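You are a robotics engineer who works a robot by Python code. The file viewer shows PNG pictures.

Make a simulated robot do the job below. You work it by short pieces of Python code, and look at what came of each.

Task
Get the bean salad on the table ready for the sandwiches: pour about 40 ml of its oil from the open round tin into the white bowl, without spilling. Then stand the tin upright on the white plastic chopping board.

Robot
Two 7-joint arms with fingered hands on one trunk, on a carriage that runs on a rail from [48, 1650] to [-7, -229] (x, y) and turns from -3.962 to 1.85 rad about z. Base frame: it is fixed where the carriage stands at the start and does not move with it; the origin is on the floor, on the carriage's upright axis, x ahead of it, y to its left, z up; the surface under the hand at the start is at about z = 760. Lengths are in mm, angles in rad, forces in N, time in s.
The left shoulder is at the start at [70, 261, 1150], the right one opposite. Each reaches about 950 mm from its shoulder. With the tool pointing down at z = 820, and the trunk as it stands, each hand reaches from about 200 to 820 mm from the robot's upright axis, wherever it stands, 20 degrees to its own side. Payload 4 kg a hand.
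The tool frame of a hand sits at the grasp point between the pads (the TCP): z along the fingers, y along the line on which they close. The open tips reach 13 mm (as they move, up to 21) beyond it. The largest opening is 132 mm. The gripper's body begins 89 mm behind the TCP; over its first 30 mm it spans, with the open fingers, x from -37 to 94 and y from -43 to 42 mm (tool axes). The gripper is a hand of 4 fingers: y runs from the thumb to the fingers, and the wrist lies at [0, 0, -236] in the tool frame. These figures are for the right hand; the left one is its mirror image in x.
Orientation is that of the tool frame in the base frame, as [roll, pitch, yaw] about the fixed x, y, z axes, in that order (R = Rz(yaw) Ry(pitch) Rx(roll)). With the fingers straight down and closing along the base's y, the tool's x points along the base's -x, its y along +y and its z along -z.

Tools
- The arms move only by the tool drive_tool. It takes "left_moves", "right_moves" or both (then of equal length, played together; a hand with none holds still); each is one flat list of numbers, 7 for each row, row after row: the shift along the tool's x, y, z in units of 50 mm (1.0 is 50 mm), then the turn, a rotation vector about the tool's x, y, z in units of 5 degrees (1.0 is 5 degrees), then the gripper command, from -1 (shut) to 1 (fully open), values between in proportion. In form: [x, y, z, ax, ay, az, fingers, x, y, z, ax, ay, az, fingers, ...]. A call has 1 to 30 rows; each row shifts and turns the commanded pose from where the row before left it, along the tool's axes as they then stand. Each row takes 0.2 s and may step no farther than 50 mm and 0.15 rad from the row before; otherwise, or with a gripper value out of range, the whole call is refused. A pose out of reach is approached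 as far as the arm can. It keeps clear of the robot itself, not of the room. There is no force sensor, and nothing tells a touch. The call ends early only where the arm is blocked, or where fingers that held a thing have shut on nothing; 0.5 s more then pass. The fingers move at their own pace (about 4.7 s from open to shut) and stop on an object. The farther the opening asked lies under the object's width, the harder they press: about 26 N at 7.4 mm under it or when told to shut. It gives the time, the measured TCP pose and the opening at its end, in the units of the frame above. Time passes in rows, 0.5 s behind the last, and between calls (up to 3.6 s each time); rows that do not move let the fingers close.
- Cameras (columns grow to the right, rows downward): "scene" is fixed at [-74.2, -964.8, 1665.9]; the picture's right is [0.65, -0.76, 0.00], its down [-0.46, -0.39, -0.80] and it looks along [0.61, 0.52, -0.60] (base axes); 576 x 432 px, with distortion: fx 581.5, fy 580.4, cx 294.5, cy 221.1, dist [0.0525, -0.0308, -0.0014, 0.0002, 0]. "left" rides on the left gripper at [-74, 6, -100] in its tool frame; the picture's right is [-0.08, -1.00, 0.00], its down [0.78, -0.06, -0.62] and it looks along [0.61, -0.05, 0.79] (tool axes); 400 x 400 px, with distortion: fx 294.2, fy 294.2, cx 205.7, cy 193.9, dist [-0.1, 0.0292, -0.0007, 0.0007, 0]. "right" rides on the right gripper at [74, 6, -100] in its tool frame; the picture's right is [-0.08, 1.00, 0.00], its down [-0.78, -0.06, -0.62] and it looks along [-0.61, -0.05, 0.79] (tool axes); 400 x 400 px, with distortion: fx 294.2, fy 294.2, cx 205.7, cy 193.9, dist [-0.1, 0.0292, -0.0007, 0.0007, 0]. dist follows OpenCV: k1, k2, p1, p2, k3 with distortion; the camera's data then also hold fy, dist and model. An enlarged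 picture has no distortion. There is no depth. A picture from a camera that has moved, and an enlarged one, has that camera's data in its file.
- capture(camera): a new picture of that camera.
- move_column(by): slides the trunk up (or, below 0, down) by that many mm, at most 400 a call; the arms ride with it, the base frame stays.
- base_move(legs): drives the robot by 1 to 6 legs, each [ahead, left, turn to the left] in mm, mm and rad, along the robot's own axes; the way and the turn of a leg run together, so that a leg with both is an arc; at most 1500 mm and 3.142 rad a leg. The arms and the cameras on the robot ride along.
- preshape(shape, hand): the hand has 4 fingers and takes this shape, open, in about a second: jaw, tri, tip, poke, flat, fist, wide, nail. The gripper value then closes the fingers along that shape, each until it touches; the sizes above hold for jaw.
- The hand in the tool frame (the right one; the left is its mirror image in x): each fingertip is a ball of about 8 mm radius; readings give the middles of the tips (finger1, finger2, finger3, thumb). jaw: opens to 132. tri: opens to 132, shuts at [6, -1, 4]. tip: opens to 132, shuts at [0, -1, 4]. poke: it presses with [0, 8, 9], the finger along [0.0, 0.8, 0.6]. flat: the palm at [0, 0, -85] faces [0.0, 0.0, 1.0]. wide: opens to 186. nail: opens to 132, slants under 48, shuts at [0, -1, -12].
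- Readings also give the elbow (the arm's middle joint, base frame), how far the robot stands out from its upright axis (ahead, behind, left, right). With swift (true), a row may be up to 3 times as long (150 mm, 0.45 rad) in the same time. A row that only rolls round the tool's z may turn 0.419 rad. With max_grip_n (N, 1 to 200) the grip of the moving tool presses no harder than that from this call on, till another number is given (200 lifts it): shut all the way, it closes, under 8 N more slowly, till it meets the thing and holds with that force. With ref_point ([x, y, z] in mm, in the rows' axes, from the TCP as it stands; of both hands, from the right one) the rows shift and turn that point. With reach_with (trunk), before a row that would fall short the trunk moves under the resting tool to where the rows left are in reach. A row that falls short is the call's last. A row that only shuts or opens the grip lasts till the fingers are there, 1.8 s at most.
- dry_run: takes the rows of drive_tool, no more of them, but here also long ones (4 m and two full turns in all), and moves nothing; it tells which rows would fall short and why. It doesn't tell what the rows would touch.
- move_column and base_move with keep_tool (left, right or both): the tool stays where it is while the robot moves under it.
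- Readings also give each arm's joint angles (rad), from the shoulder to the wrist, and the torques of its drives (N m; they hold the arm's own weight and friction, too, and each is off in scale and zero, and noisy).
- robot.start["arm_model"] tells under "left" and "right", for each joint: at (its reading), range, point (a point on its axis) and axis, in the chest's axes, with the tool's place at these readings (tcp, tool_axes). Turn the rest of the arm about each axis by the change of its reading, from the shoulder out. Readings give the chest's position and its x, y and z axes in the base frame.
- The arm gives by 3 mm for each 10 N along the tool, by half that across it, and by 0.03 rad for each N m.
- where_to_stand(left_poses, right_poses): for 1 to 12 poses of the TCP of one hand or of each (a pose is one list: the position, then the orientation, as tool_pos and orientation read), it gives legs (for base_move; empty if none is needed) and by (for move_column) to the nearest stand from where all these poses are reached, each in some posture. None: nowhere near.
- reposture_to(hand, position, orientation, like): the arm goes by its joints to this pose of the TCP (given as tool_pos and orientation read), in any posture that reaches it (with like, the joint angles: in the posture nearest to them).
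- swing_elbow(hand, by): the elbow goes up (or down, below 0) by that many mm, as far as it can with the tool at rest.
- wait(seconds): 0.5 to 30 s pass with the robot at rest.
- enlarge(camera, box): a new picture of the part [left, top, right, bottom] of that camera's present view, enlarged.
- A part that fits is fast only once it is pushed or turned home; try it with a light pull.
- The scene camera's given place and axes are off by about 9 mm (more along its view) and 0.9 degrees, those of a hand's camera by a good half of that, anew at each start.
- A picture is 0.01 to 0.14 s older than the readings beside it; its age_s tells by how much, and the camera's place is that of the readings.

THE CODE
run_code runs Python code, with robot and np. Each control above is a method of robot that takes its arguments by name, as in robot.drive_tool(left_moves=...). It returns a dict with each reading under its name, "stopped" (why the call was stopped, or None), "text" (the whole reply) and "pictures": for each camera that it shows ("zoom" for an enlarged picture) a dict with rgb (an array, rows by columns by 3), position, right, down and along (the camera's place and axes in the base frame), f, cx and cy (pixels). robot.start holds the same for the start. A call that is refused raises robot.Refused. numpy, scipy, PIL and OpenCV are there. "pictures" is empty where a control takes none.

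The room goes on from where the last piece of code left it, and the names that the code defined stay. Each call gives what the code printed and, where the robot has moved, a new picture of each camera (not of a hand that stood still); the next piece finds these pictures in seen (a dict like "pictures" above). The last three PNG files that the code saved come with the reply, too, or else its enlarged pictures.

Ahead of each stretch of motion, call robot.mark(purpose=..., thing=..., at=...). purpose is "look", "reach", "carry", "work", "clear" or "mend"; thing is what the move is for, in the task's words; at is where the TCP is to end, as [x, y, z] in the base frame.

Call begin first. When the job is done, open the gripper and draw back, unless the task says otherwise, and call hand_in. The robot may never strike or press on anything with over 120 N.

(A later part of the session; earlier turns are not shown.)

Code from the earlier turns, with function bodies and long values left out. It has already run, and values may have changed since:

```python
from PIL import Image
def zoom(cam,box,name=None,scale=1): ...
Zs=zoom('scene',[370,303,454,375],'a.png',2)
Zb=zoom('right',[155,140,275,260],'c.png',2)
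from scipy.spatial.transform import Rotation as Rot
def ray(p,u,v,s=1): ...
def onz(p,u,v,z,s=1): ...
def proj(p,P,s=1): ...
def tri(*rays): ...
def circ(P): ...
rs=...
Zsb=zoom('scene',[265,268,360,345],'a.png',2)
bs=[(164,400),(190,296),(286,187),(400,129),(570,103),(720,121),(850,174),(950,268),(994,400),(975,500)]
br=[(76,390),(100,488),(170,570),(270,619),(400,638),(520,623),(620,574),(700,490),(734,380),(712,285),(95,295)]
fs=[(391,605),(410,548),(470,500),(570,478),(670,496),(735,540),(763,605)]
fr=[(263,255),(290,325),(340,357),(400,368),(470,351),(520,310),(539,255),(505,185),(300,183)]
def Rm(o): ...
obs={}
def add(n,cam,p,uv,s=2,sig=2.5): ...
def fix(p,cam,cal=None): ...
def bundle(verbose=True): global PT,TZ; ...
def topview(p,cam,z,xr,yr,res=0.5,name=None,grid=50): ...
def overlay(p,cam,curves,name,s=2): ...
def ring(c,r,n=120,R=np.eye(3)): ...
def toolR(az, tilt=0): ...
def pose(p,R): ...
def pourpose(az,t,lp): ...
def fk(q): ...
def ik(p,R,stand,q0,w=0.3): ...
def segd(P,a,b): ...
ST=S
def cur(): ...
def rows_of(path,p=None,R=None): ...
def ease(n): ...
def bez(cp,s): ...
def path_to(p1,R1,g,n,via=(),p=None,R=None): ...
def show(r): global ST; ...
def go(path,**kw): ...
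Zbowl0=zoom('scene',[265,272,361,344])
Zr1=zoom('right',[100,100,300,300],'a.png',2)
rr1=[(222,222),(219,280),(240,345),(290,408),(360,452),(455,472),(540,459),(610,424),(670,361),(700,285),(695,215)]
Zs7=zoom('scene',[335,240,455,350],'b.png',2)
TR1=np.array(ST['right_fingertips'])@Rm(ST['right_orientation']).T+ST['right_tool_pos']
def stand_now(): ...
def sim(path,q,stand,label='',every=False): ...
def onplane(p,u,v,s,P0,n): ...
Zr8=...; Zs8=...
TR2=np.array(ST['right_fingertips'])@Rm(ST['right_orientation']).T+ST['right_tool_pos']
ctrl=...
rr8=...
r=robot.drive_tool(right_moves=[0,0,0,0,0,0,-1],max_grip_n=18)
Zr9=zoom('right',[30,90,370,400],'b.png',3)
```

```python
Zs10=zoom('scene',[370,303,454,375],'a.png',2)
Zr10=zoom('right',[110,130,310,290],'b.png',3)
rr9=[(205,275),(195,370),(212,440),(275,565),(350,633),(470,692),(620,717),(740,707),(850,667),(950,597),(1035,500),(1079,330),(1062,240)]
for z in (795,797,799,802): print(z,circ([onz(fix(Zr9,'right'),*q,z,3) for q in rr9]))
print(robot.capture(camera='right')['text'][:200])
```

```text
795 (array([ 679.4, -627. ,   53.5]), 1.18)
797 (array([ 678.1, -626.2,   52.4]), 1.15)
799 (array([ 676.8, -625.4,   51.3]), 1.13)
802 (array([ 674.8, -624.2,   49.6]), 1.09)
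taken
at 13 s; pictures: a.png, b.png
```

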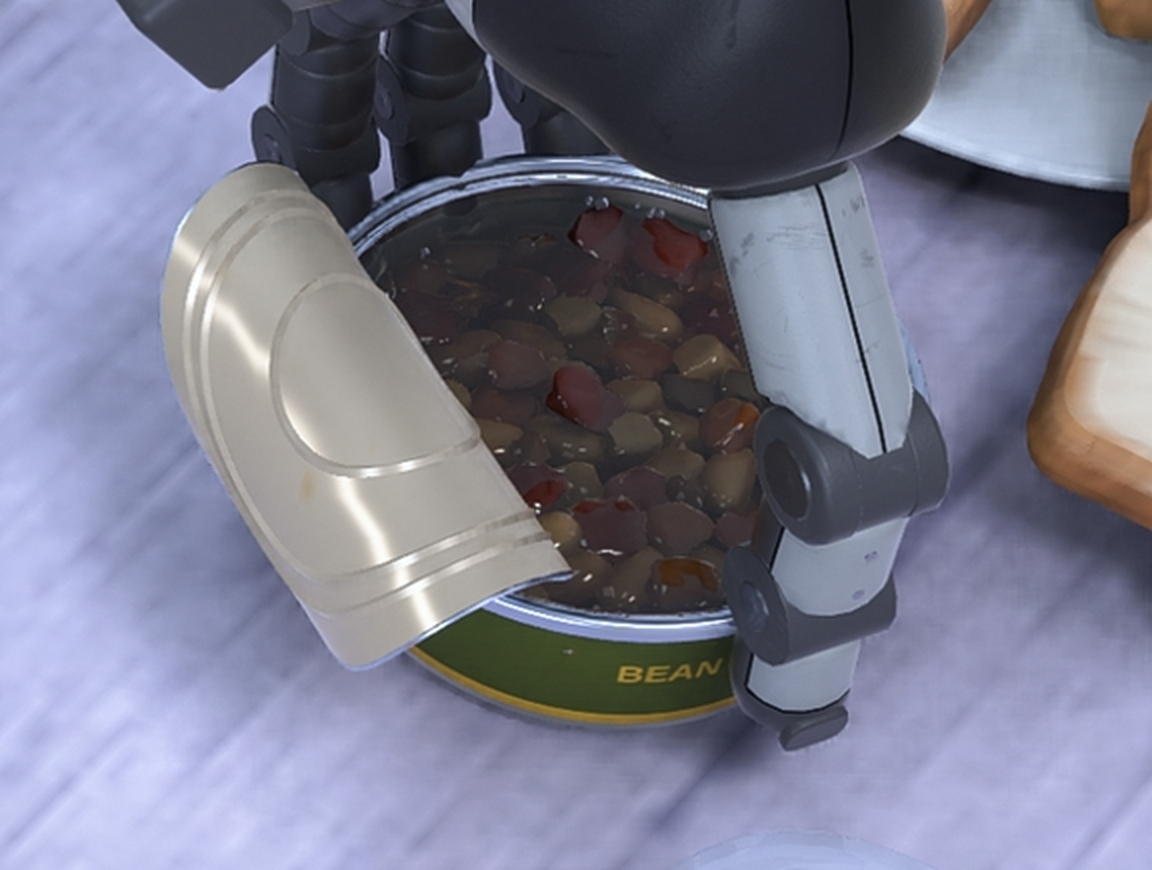

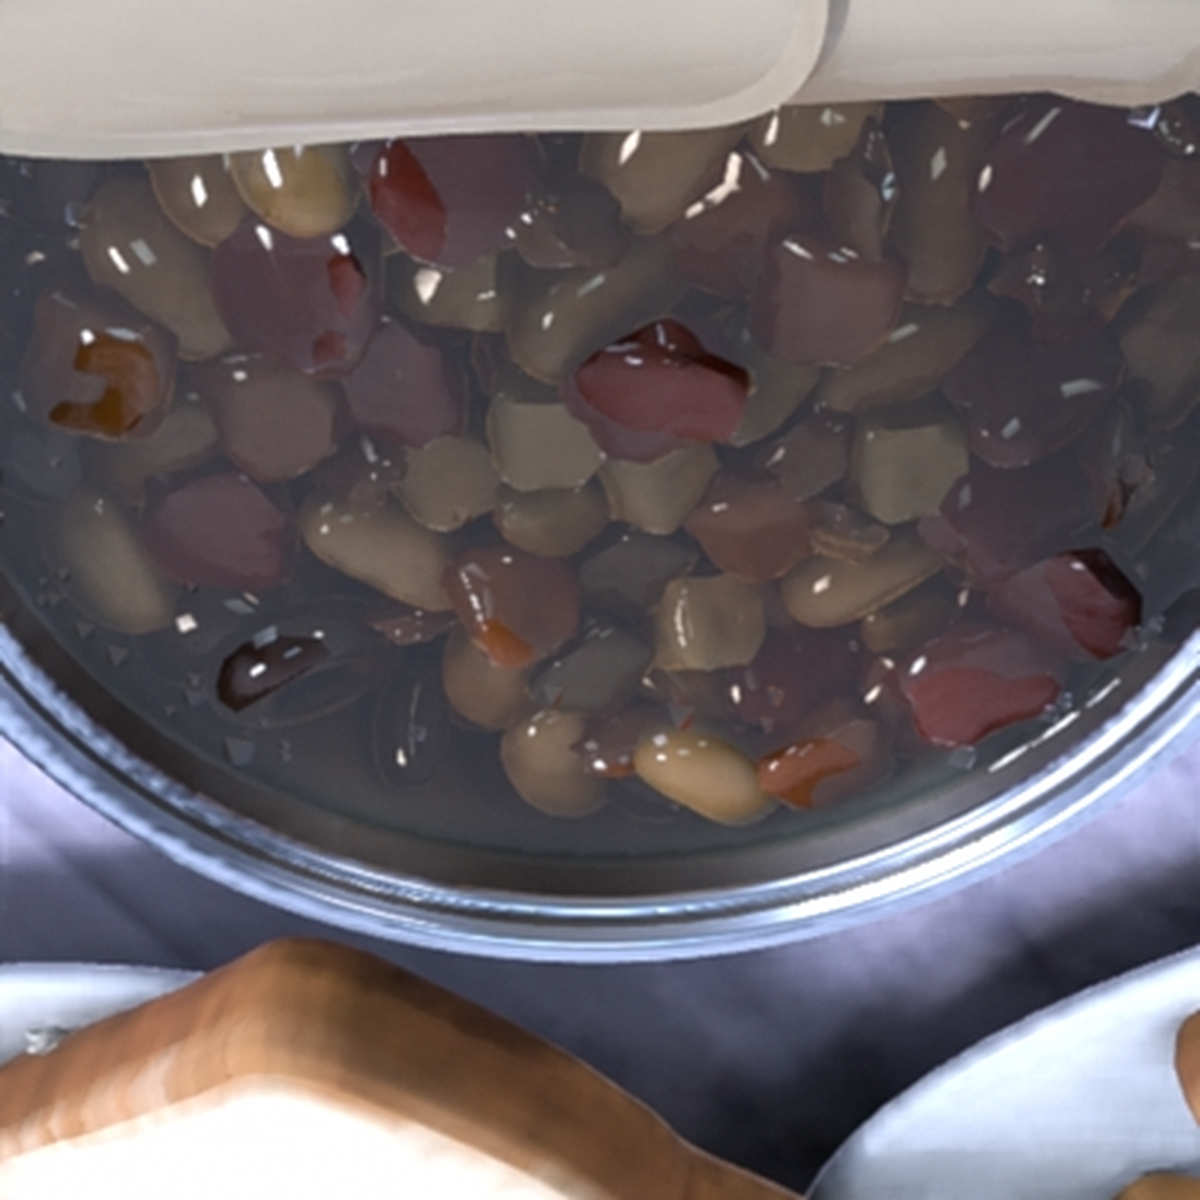

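```python
BC=np.array([595.3,-432.6]);BZ=827.3
lip=np.array([-54.,0,-4.5])
def tinpts(p,R):
    c=np.array([-1.5,0,-4.5])
    T=np.vstack([ring(c,52.6),ring(c+[0,0,38],42.5)])
    th=np.vstack([ring([0,-58-0.2*h*(h<50),3-h],10,20) for h in range(-5,90,8)])
    return T@R.T+p,th@R.T+p
def lipz(t): 
    a=np.radians(t);return BZ+9+39/np.cos(a)-58*np.tan(a)
def pp_(az,t,s=-13):
    a=np.radians(az);return pourpose(az,t,[BC[0]+s*np.cos(a),BC[1]+s*np.sin(a),lipz(t)])
for az,nm in ((-50,'a.png'),(-38,'b.png')):
    overlay(Zbowl0,'scene',[*tinpts(*pp_(az,22)),ring([*BC,775],47),ring([*BC,767.5],34.7),ring([*BC,BZ],74.8)],nm)
for t in (0,10,20,30,40): print(t,pp_(-50,t)[0],lipz(t))
```

```text
0 [ 552.233 -381.275  870.8  ] 875.3
10 [ 552.258 -381.305  870.62 ] 865.674672982453
20 [ 553.337 -382.591  870.933] 856.6926595391208
30 [ 555.437 -385.093  870.95 ] 847.8470053837925
40 [ 558.495 -388.737  869.806] 838.5431056756767
at 13 s; pictures: a.png, b.png
```

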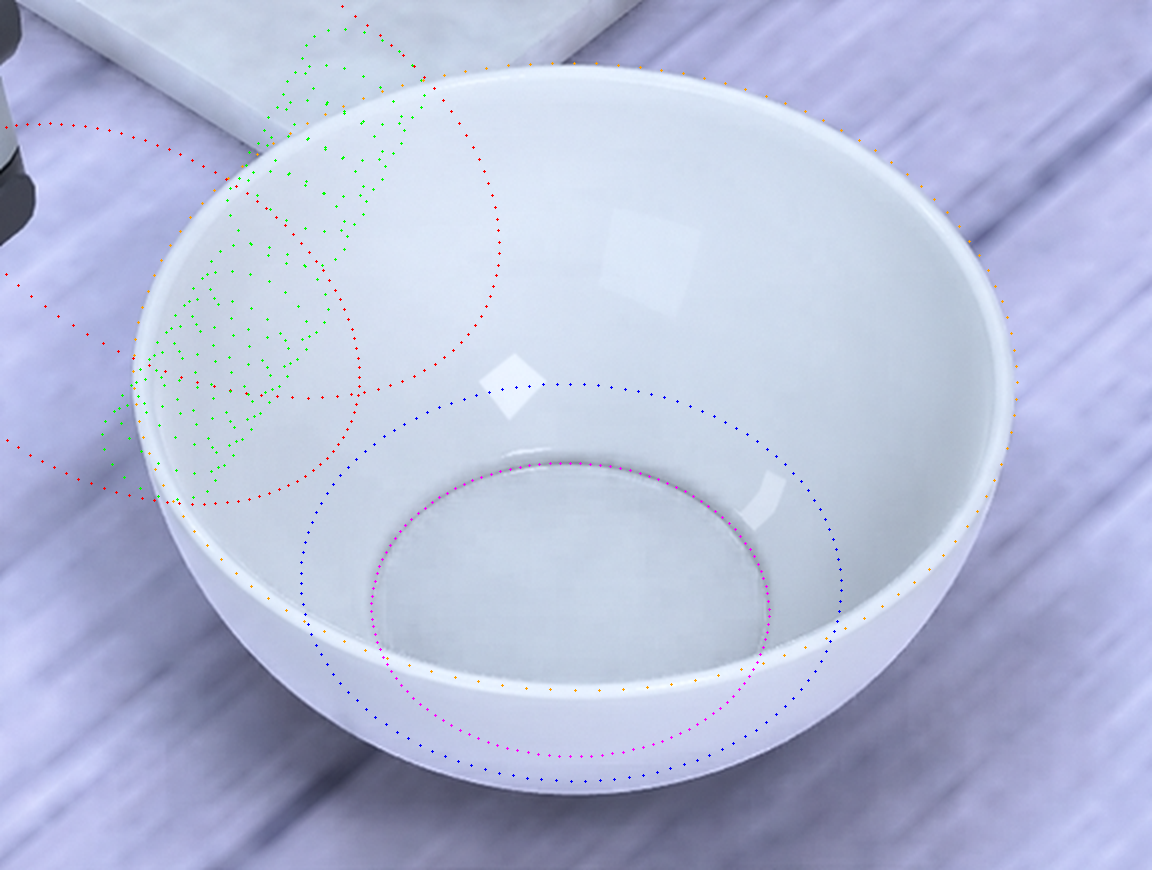

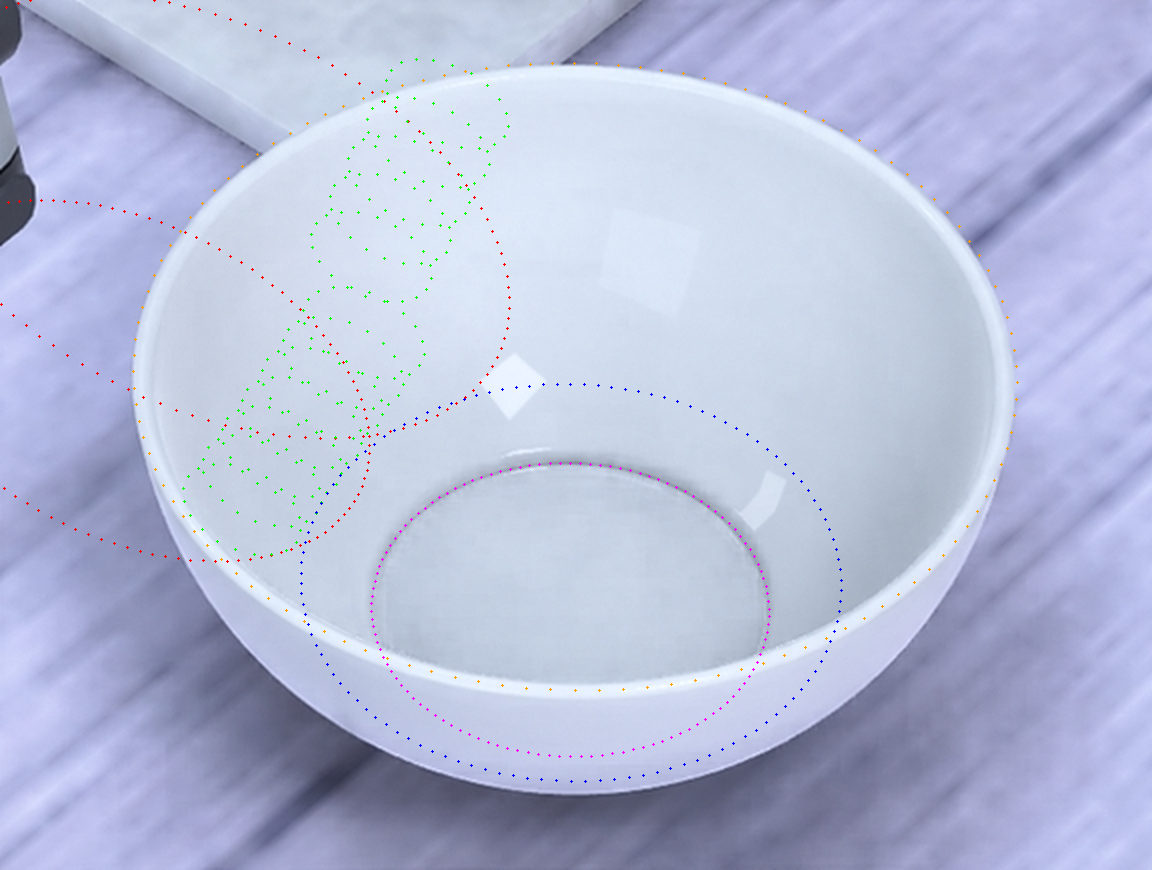

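```python
P0,R0=pp_(-40,0,-8)
robot.mark(purpose='carry',thing='open round tin',at=P0.round().tolist())
p,R=cur()
pa=path_to(p+[-10,12,62],R,-1,11,via=[p+[0,0,35]])
r=go(pa)
Zs11=zoom('scene',[345,250,465,360],'a.png',2)
Zr11=zoom('right',[30,90,370,400],'b.png',3)
```

```text
stopped None
time 15.5
right_tool_pos [665.7, -614.4, 854.3]
right_orientation [3.141, -0.002, 2.65]
right_finger_gap 82.2
right_fingertips [[22.8, 46.7, 4.6], [0.1, 51.3, 4.8], [-23.1, 46.2, 4.6], [0.5, -57.7, 2.8]]
right_joint angles [-0.873, 2.14, -0.34, 0.99, -0.316, 0.972, 1.515]
right_joint torques [21.31, 20.03, 4.5, -6.28, 0.61, 0.04, -0.05]
right_elbow [392.6, -511.0, 1251.7]
robot x, y, heading [-2.4, -16.6, 0.294]
chest position [-0.8, -21.5, 1151.3]
at 16 s; pictures: scene, right, a.png, b.png
```

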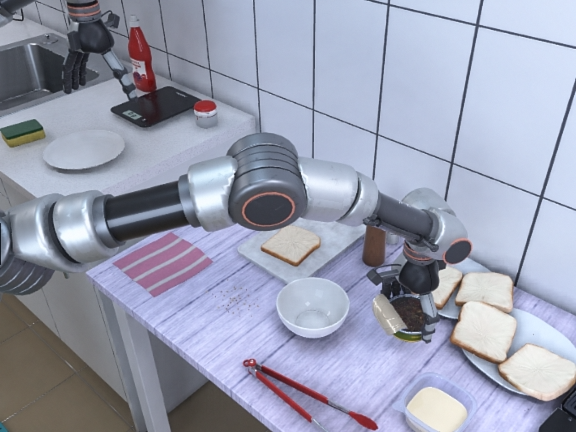

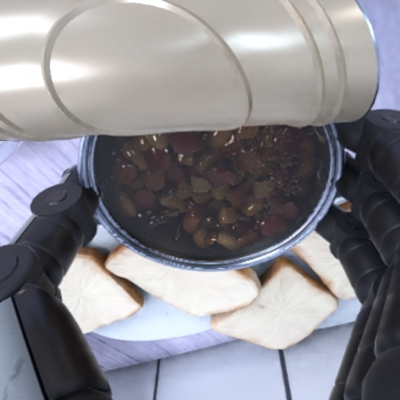

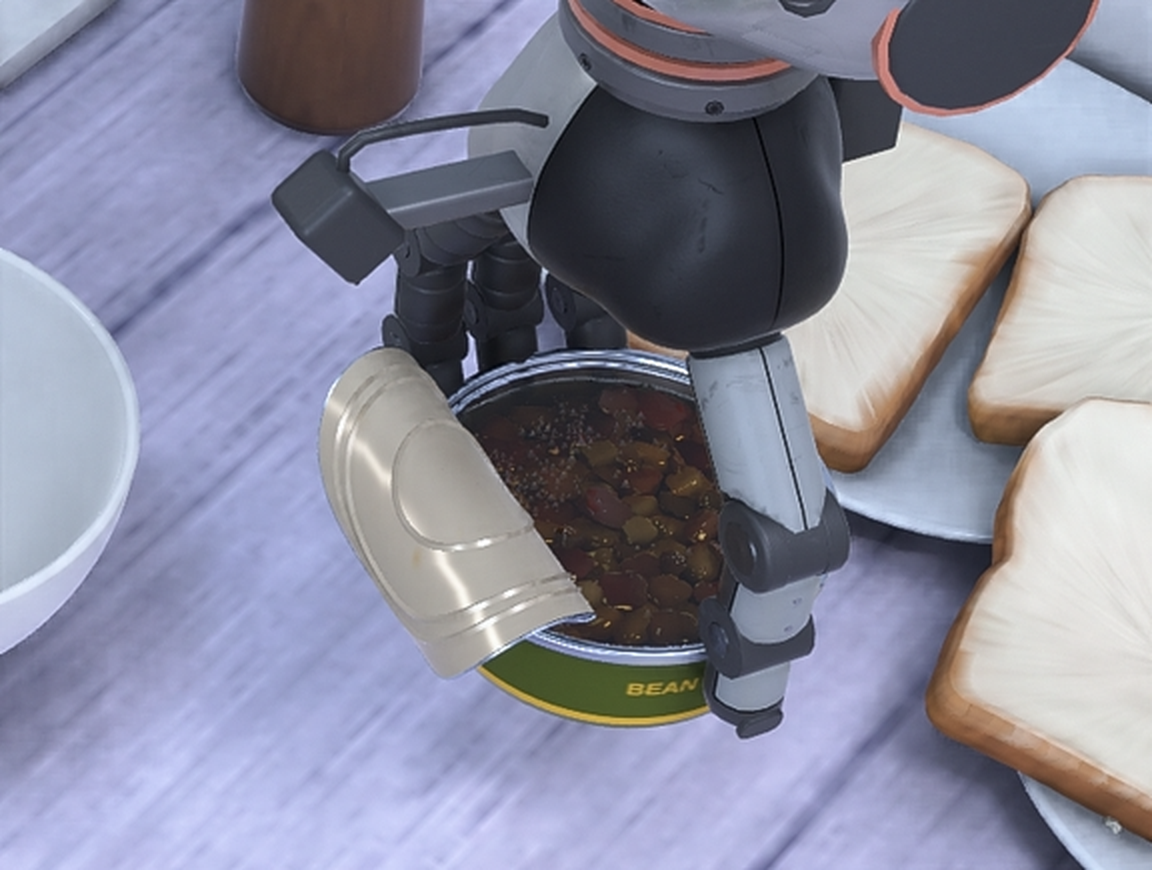

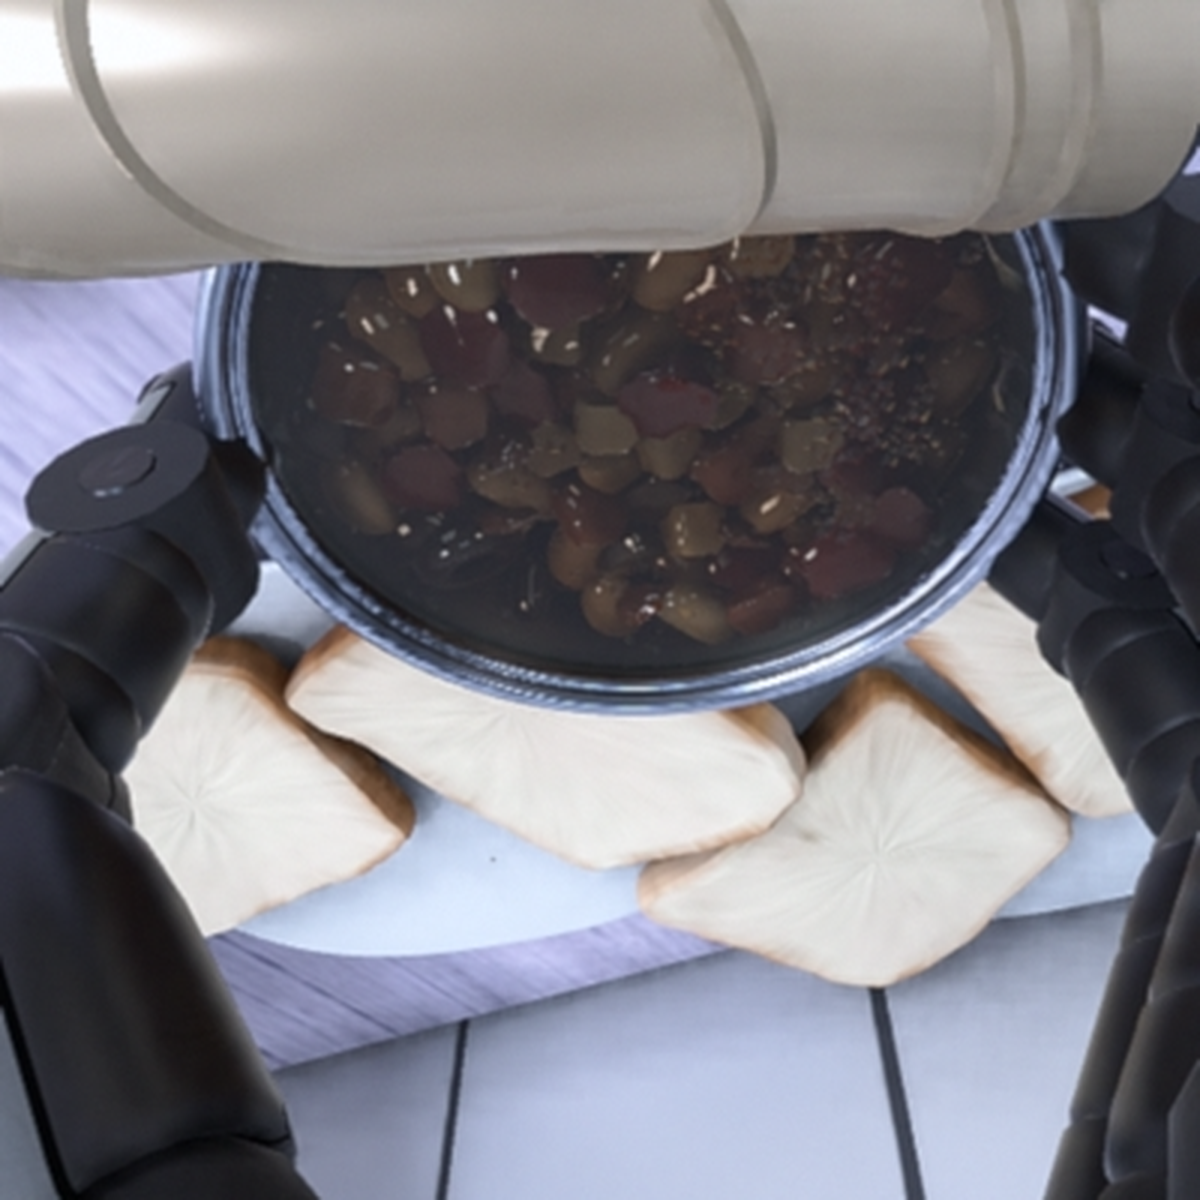

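```python
def enh(z,name,s=2,gamma=0.6):
    a=(255*(z['rgb']/255.)**gamma).astype(np.uint8)
    Image.fromarray(a).resize((a.shape[1]*s,a.shape[0]*s),Image.LANCZOS).save(name)
Zs12=zoom('scene',[365,280,449,352]);enh(Zs12,'a.png')
Zr12=zoom('right',[110,130,310,290]);enh(Zr12,'b.png',3)
enh(Zr10,'c.png',3)
```

```text
at 16 s; pictures: a.png, b.png, c.png
```

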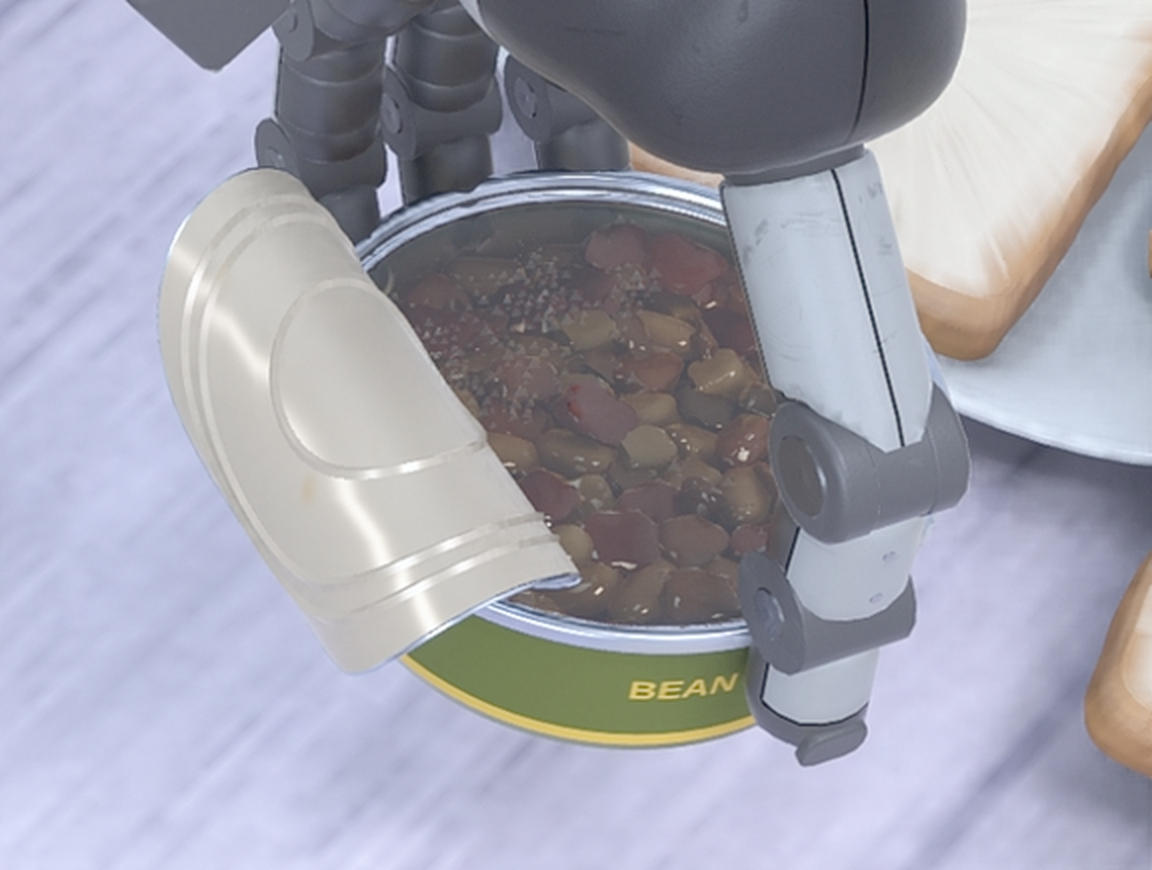

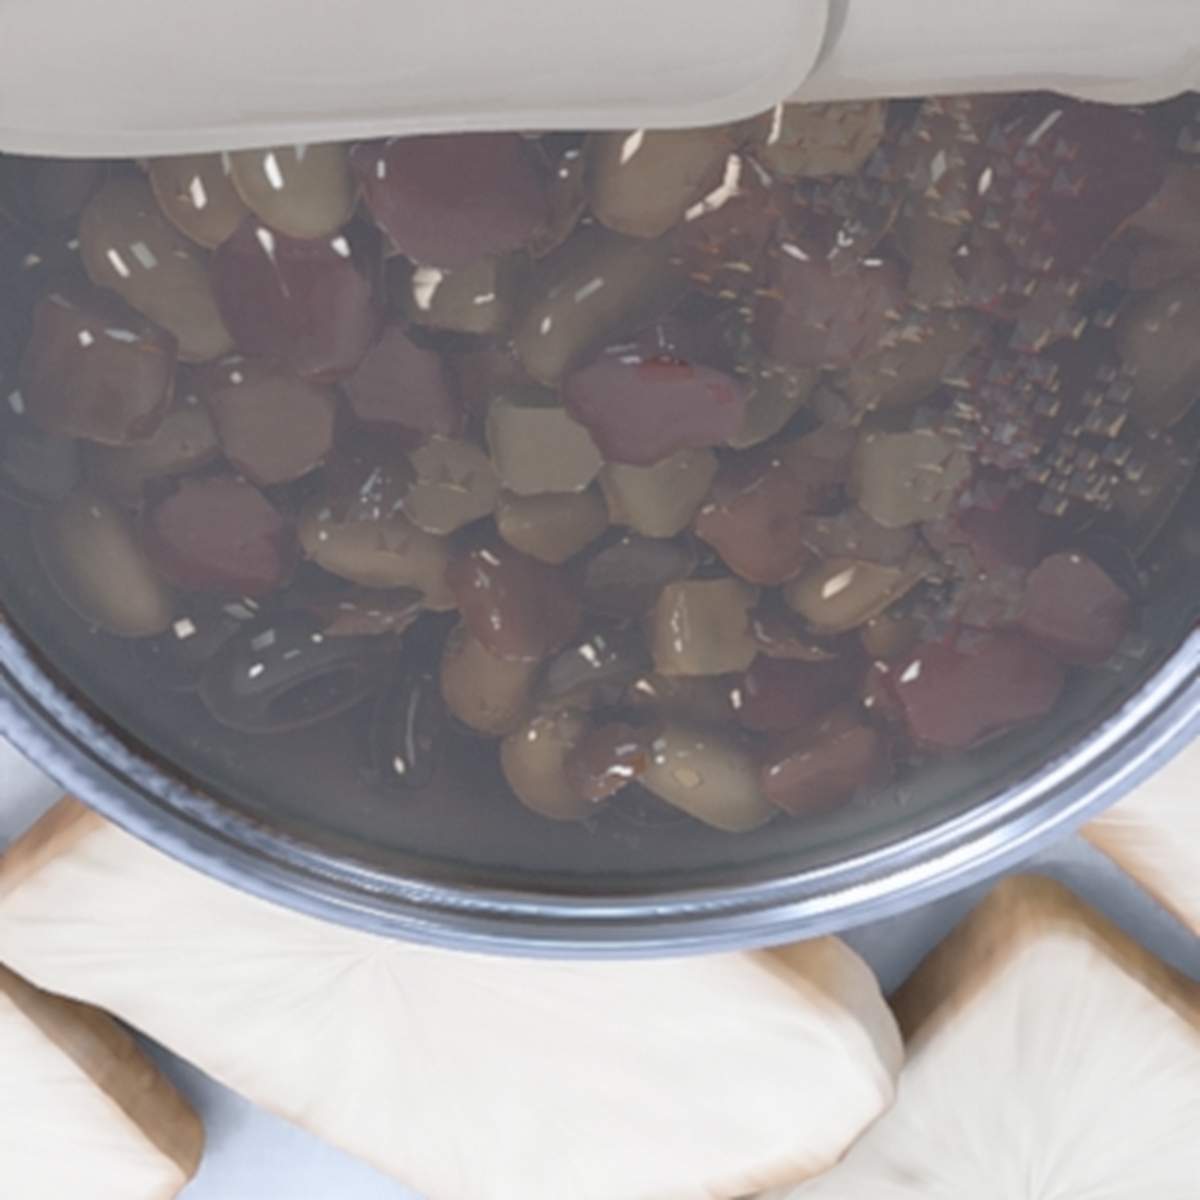

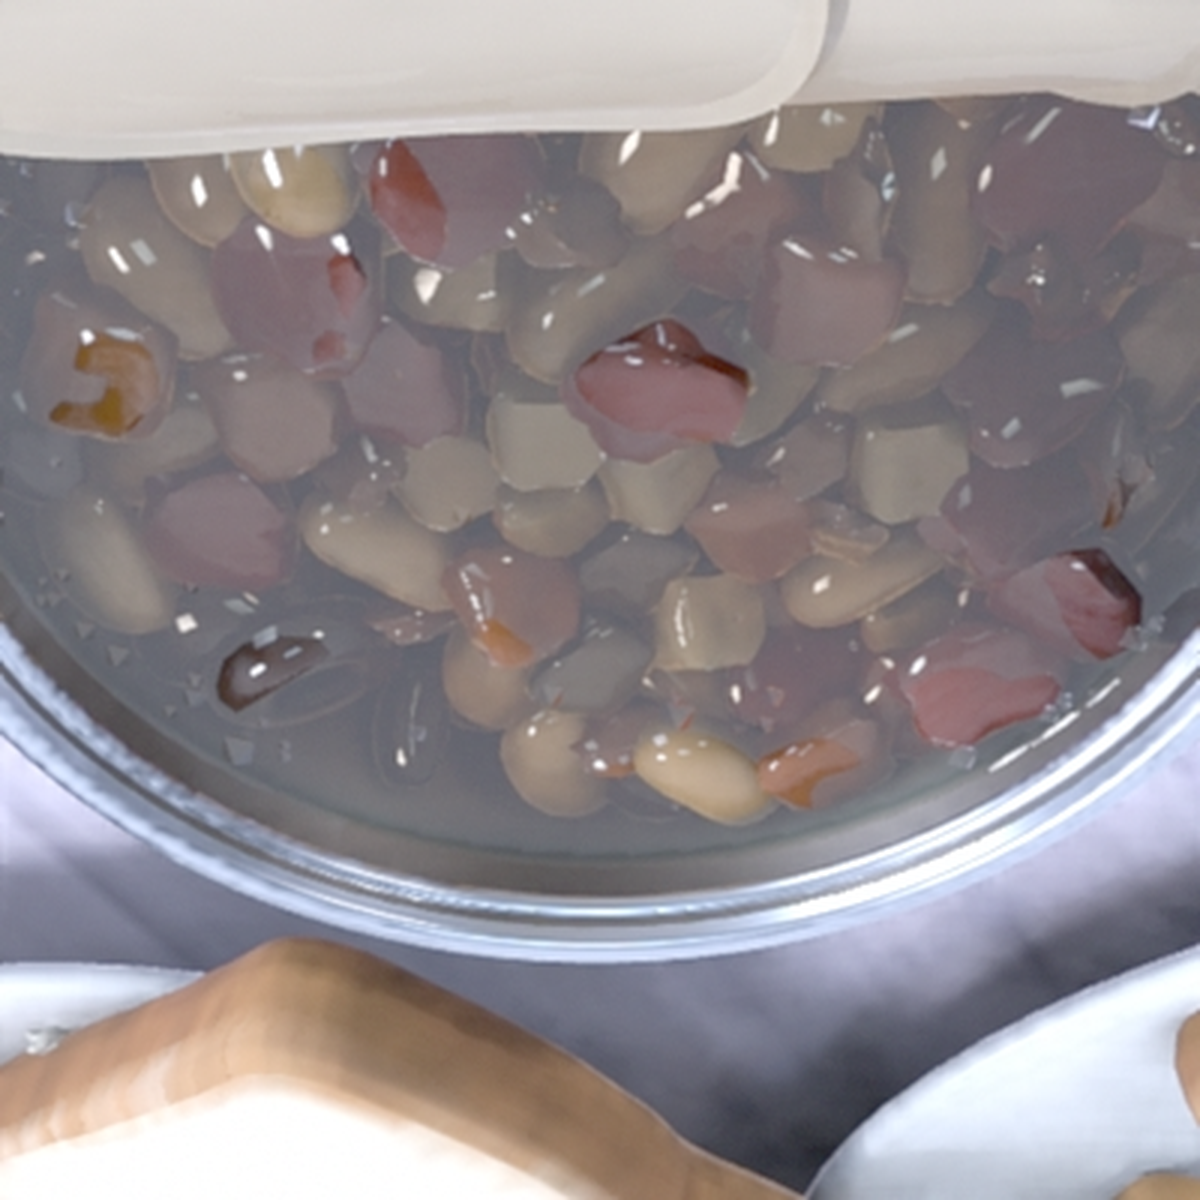

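```python
RC=Rot.from_rotvec([-np.radians(1.4),0,0]).as_matrix()
AZ=-40;SS=-8
def PP(t):
    p,R=pp_(AZ,t,SS);return p,R@RC
P0,R0=PP(0);P0=P0+[0,0,4]
p,R=cur()
pa=path_to(P0,R0,-1,22,via=[p+[-10,25,35],p+[-40,90,30]])
# roll correction early
for i,(a,B,g) in enumerate(pa):
    s=ease(22)[i];k=min(1,(i+1)/6)
    pa[i]=(a,toolR(-28.2+(AZ+28.2)*s)@Rot.from_rotvec([-np.radians(1.4)*k,0,0]).as_matrix(),g)
for a,B,g in pa[::2]: print(a.round(),round(np.linalg.norm(a[:2]-BC)))
d=robot.dry_run(right_moves=rows_of(pa+[(*PP(t),-1) for t in (8,16,24,32,40)]));print(d['text'])
q=sim(pa,np.array(ST['right_joint angles']),stand_now(),'bowl',every=True)
```

```text
[ 666. -614.  855.] 195
[ 664. -611.  859.] 191
[ 661. -603.  865.] 183
[ 655. -591.  873.] 169
[ 646. -571.  878.] 147
[ 632. -544.  881.] 117
[ 614. -510.  882.] 80
[ 594. -473.  880.] 41
[ 574. -438.  878.] 22
[ 558. -410.  876.] 43
[ 549. -395.  875.] 60
every row is in reach
right fingertips at the last pose, as now bent (base frame): [[570.0, -349.0, 882.0], [586.0, -357.0, 867.0], [596.0, -372.0, 852.0], [516.0, -441.0, 866.0]]
       [-0.862  2.137 -0.344  0.997 -0.318  0.969  1.517] 0.0
       [-0.851  2.137 -0.348  1.004 -0.32   0.969  1.521] 0.0
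       [-0.834  2.138 -0.356  1.017 -0.323  0.967  1.53 ] 0.0
       [-0.812  2.141 -0.367  1.035 -0.329  0.963  1.543] 0.0
       [-0.785  2.146 -0.381  1.06  -0.335  0.956  1.56 ] 0.0
       [-0.753  2.152 -0.399  1.092 -0.344  0.945  1.583] 0.0
       [-0.721  2.165 -0.419  1.133 -0.353  0.93   1.612] 0.0
       [-0.686  2.18  -0.441  1.181 -0.364  0.91   1.645] 0.0
       [-0.651  2.197 -0.463  1.236 -0.374  0.885  1.682] 0.0
       [-0.618  2.218 -0.485  1.298 -0.384  0.855  1.723] 0.0
       [-0.587  2.241 -0.505  1.366 -0.393  0.82   1.767] 0.0
       [-0.559  2.267 -0.522  1.438 -0.402  0.782  1.814] 0.0
       [-0.536  2.296 -0.537  1.513 -0.41   0.74   1.861] 0.0
       [-0.518  2.325 -0.547  1.587 -0.416  0.696  1.909] 0.0
       [-0.506  2.356 -0.553  1.66  -0.422  0.651  1.957] 0.0
       [-0.498  2.386 -0.556  1.728 -0.425  0.608  2.002] 0.0
       [-0.495  2.415 -0.555  1.789 -0.428  0.567  2.043] 0.0
       [-0.494  2.442 -0.552  1.842 -0.429  0.531  2.079] 0.0
       [-0.495  2.464 -0.548  1.885 -0.429  0.501  2.109] 0.0
       [-0.497  2.481 -0.544  1.917 -0.429  0.478  2.131] 0.0
       [-0.498  2.492 -0.541  1.936 -0.428  0.464  2.145] 0.0
       [-0.499  2.496 -0.54   1.943 -0.428  0.459  2.149] 0.0
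bowl [-0.499  2.496 -0.54   1.943 -0.428  0.459  2.149] err 0.0 maxdq 0.07 elbow [ 363. -433. 1391.] los 191
at 16 s; pictures: scene
```

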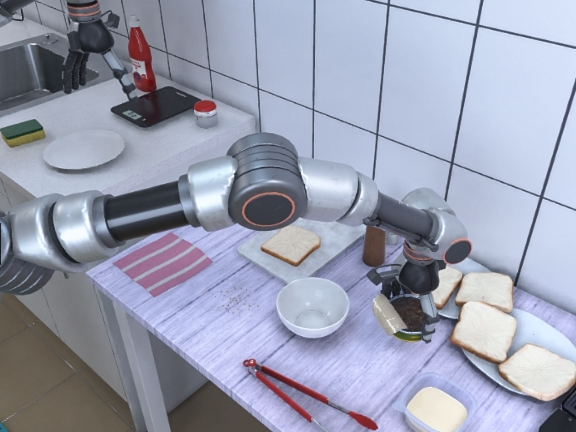

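```python
robot.mark(purpose='carry',thing='open round tin',at=P0.round().tolist())
r=go(pa)
def look():
    a=zoom('scene',[265,272,361,344],'a.png',2)
    b=zoom('right',[90,160,330,400]);enh(b,'b.png',3,0.8)
    return a,b
LK={0:look()}
```

```text
stopped None
time 20.7
right_tool_pos [549.3, -393.1, 874.7]
right_orientation [3.119, 0.002, 2.449]
right_finger_gap 82.2
right_fingertips [[22.8, 46.7, 4.6], [0.1, 51.3, 4.8], [-23.1, 46.2, 4.6], [0.5, -57.7, 2.8]]
right_joint angles [-0.452, 2.388, -0.457, 1.894, -0.691, 0.559, 2.368]
right_joint torques [19.87, 18.5, 4.86, -3.63, 0.39, 0.05, -0.01]
right_elbow [351.0, -467.8, 1374.9]
robot x, y, heading [-2.4, -16.6, 0.294]
chest position [-0.8, -21.4, 1150.8]
at 21 s; pictures: scene, right, a.png, b.png
```

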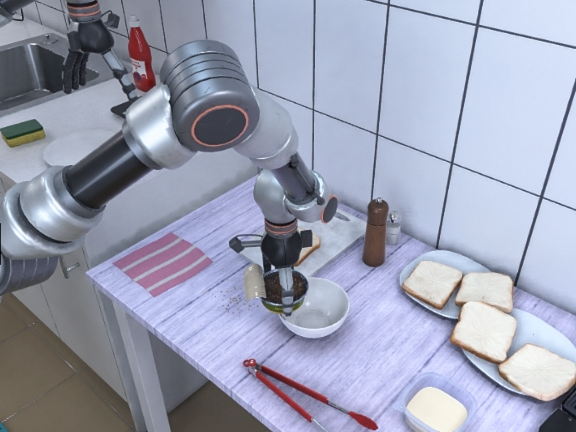

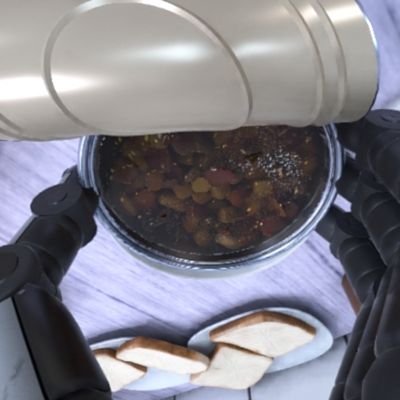

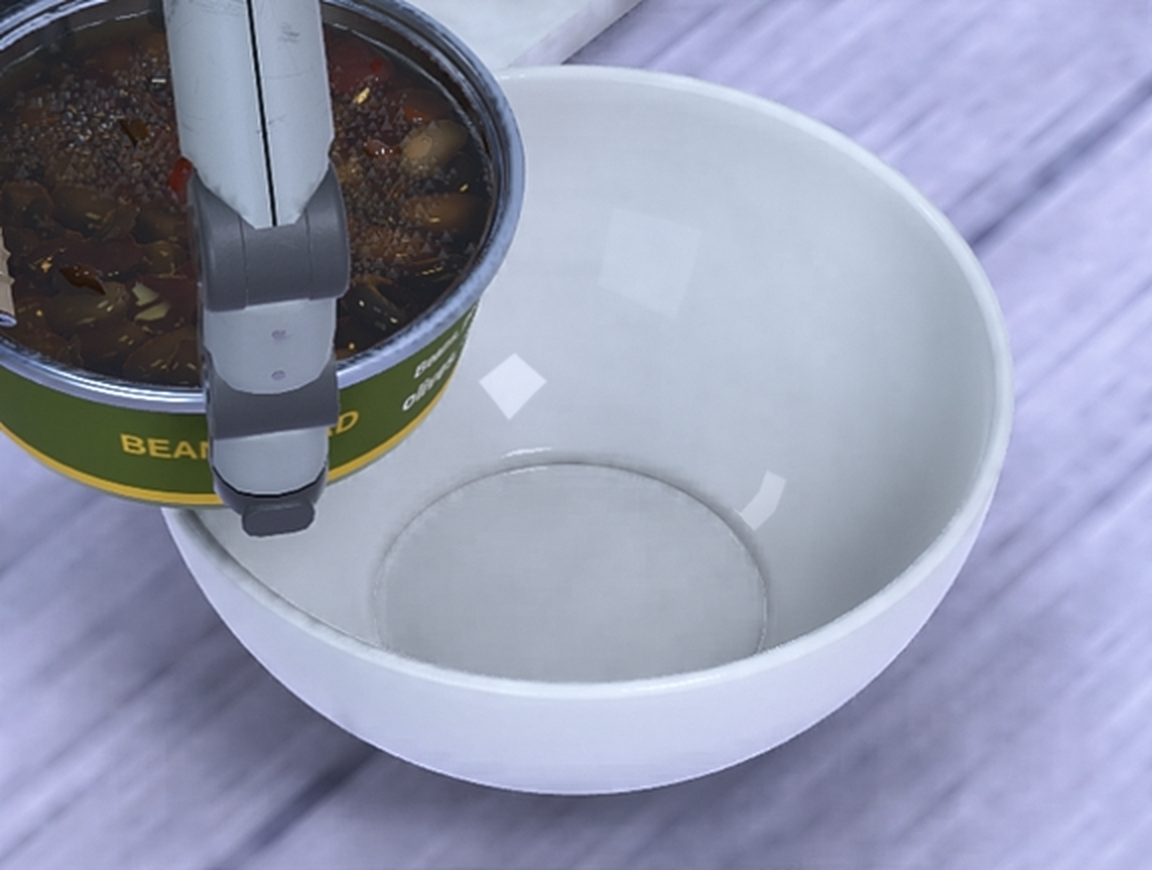

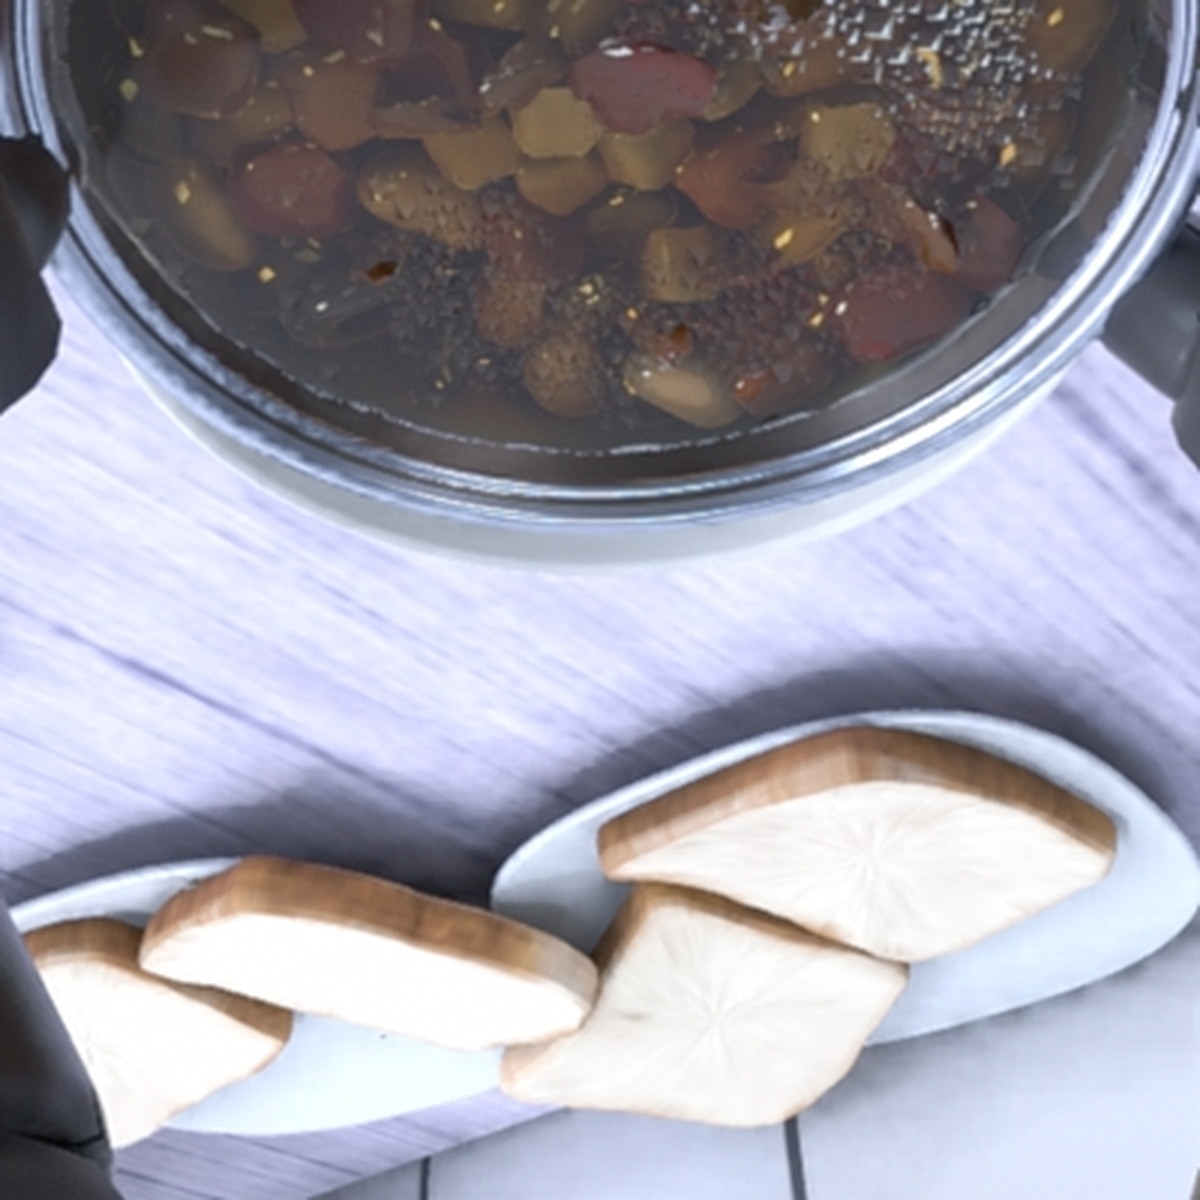

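```python
TILT=0
CMD=(P0.copy(),R0.copy())
def tilt_to(t1,n,hold=0):
    global TILT,CMD
    off=CMD[0]-PP(TILT)[0]
    pa=[]
    for s in ease(n):
        p,R=PP(TILT+(t1-TILT)*s);pa.append((p+off*(1-s),R,-1))
    pa+= [pa[-1]]*hold
    r=robot.drive_tool(right_moves=rows_of(pa,*CMD));show(r)
    TILT=t1;CMD=pa[-1][:2]
robot.mark(purpose='work',thing='pour oil from the tin into the white bowl',at=PP(18)[0].round().tolist())
tilt_to(11,12)
LK[11]=look()
```

```text
stopped None
time 24.1
right_tool_pos [547.3, -392.3, 870.5]
right_orientation [3.119, -0.189, 2.447]
right_finger_gap 82.2
right_fingertips [[22.8, 46.7, 4.6], [0.1, 51.3, 4.8], [-23.1, 46.2, 4.6], [0.5, -57.7, 2.8]]
right_joint angles [-0.49, 2.272, -0.391, 1.758, -0.583, 0.791, 2.231]
right_joint torques [20.25, 20.22, 6.15, -3.15, 0.51, 0.13, 0.14]
right_elbow [353.6, -496.0, 1339.9]
robot x, y, heading [-2.4, -16.6, 0.294]
chest position [-0.8, -21.4, 1150.8]
at 24 s; pictures: scene, right, a.png, b.png
```

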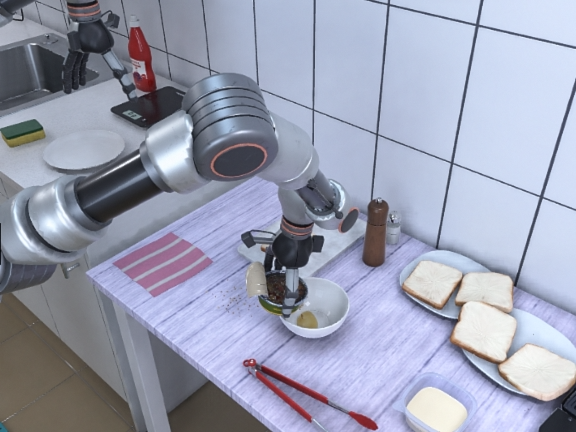

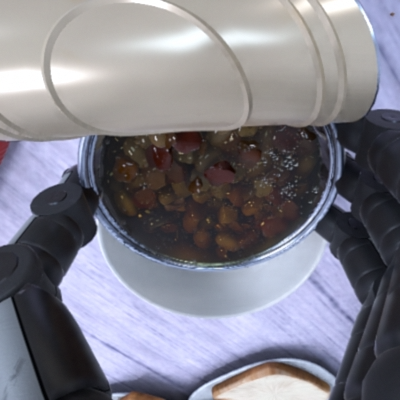

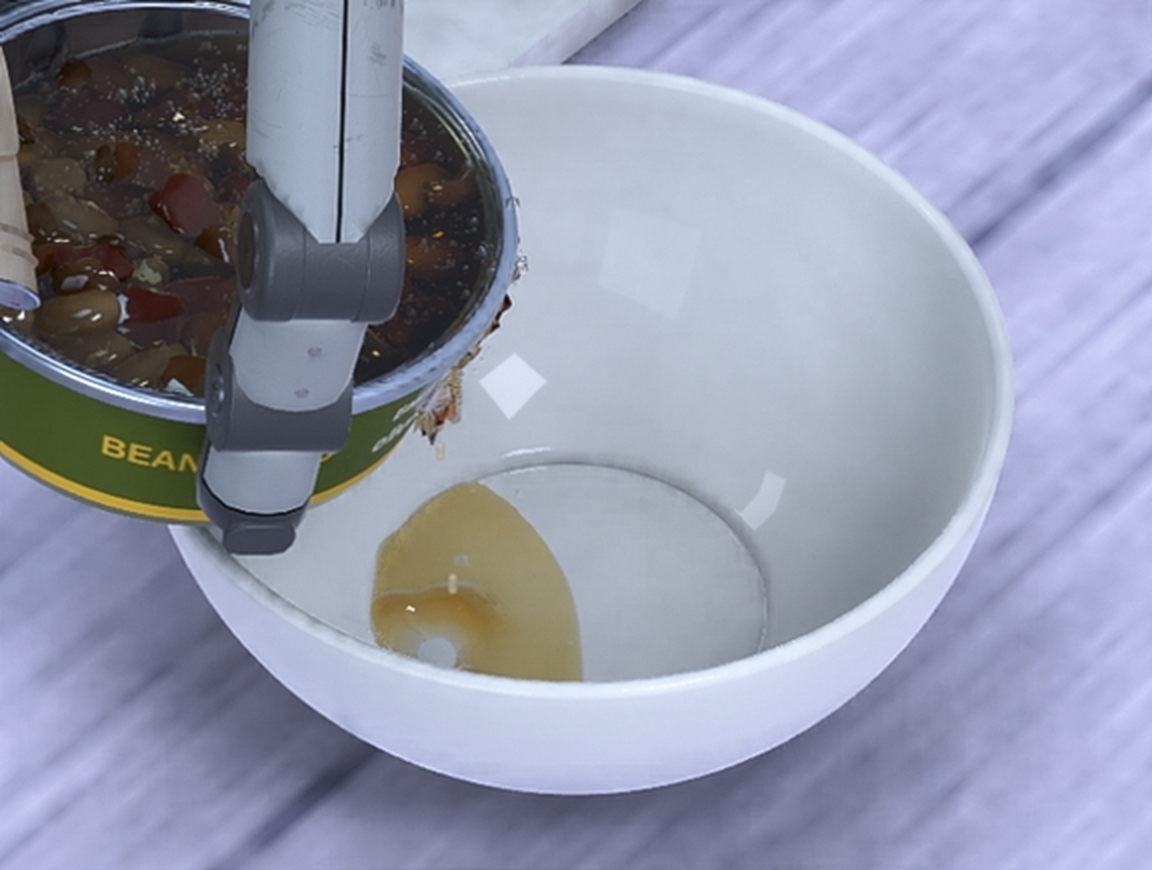

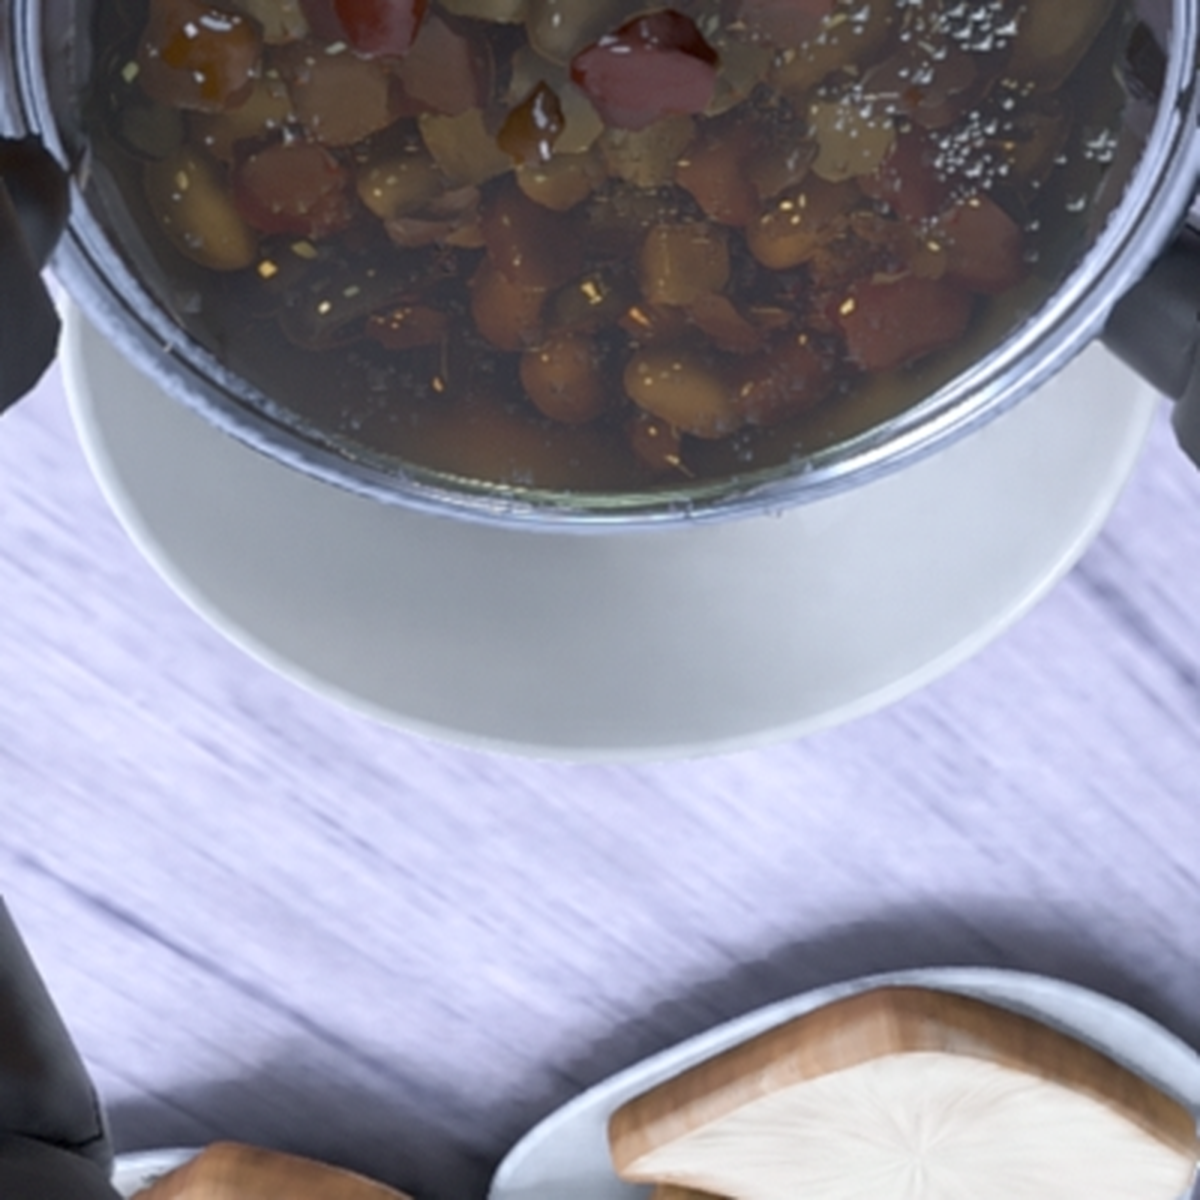

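```python
LK['11b']=look()
c=robot.capture(camera='scene');print({k:v for k,v in c.items() if k!='pictures'})
```

```text
{'stopped': None, 'text': 'taken', 'taken': ''}
at 29 s; pictures: a.png, b.png
```

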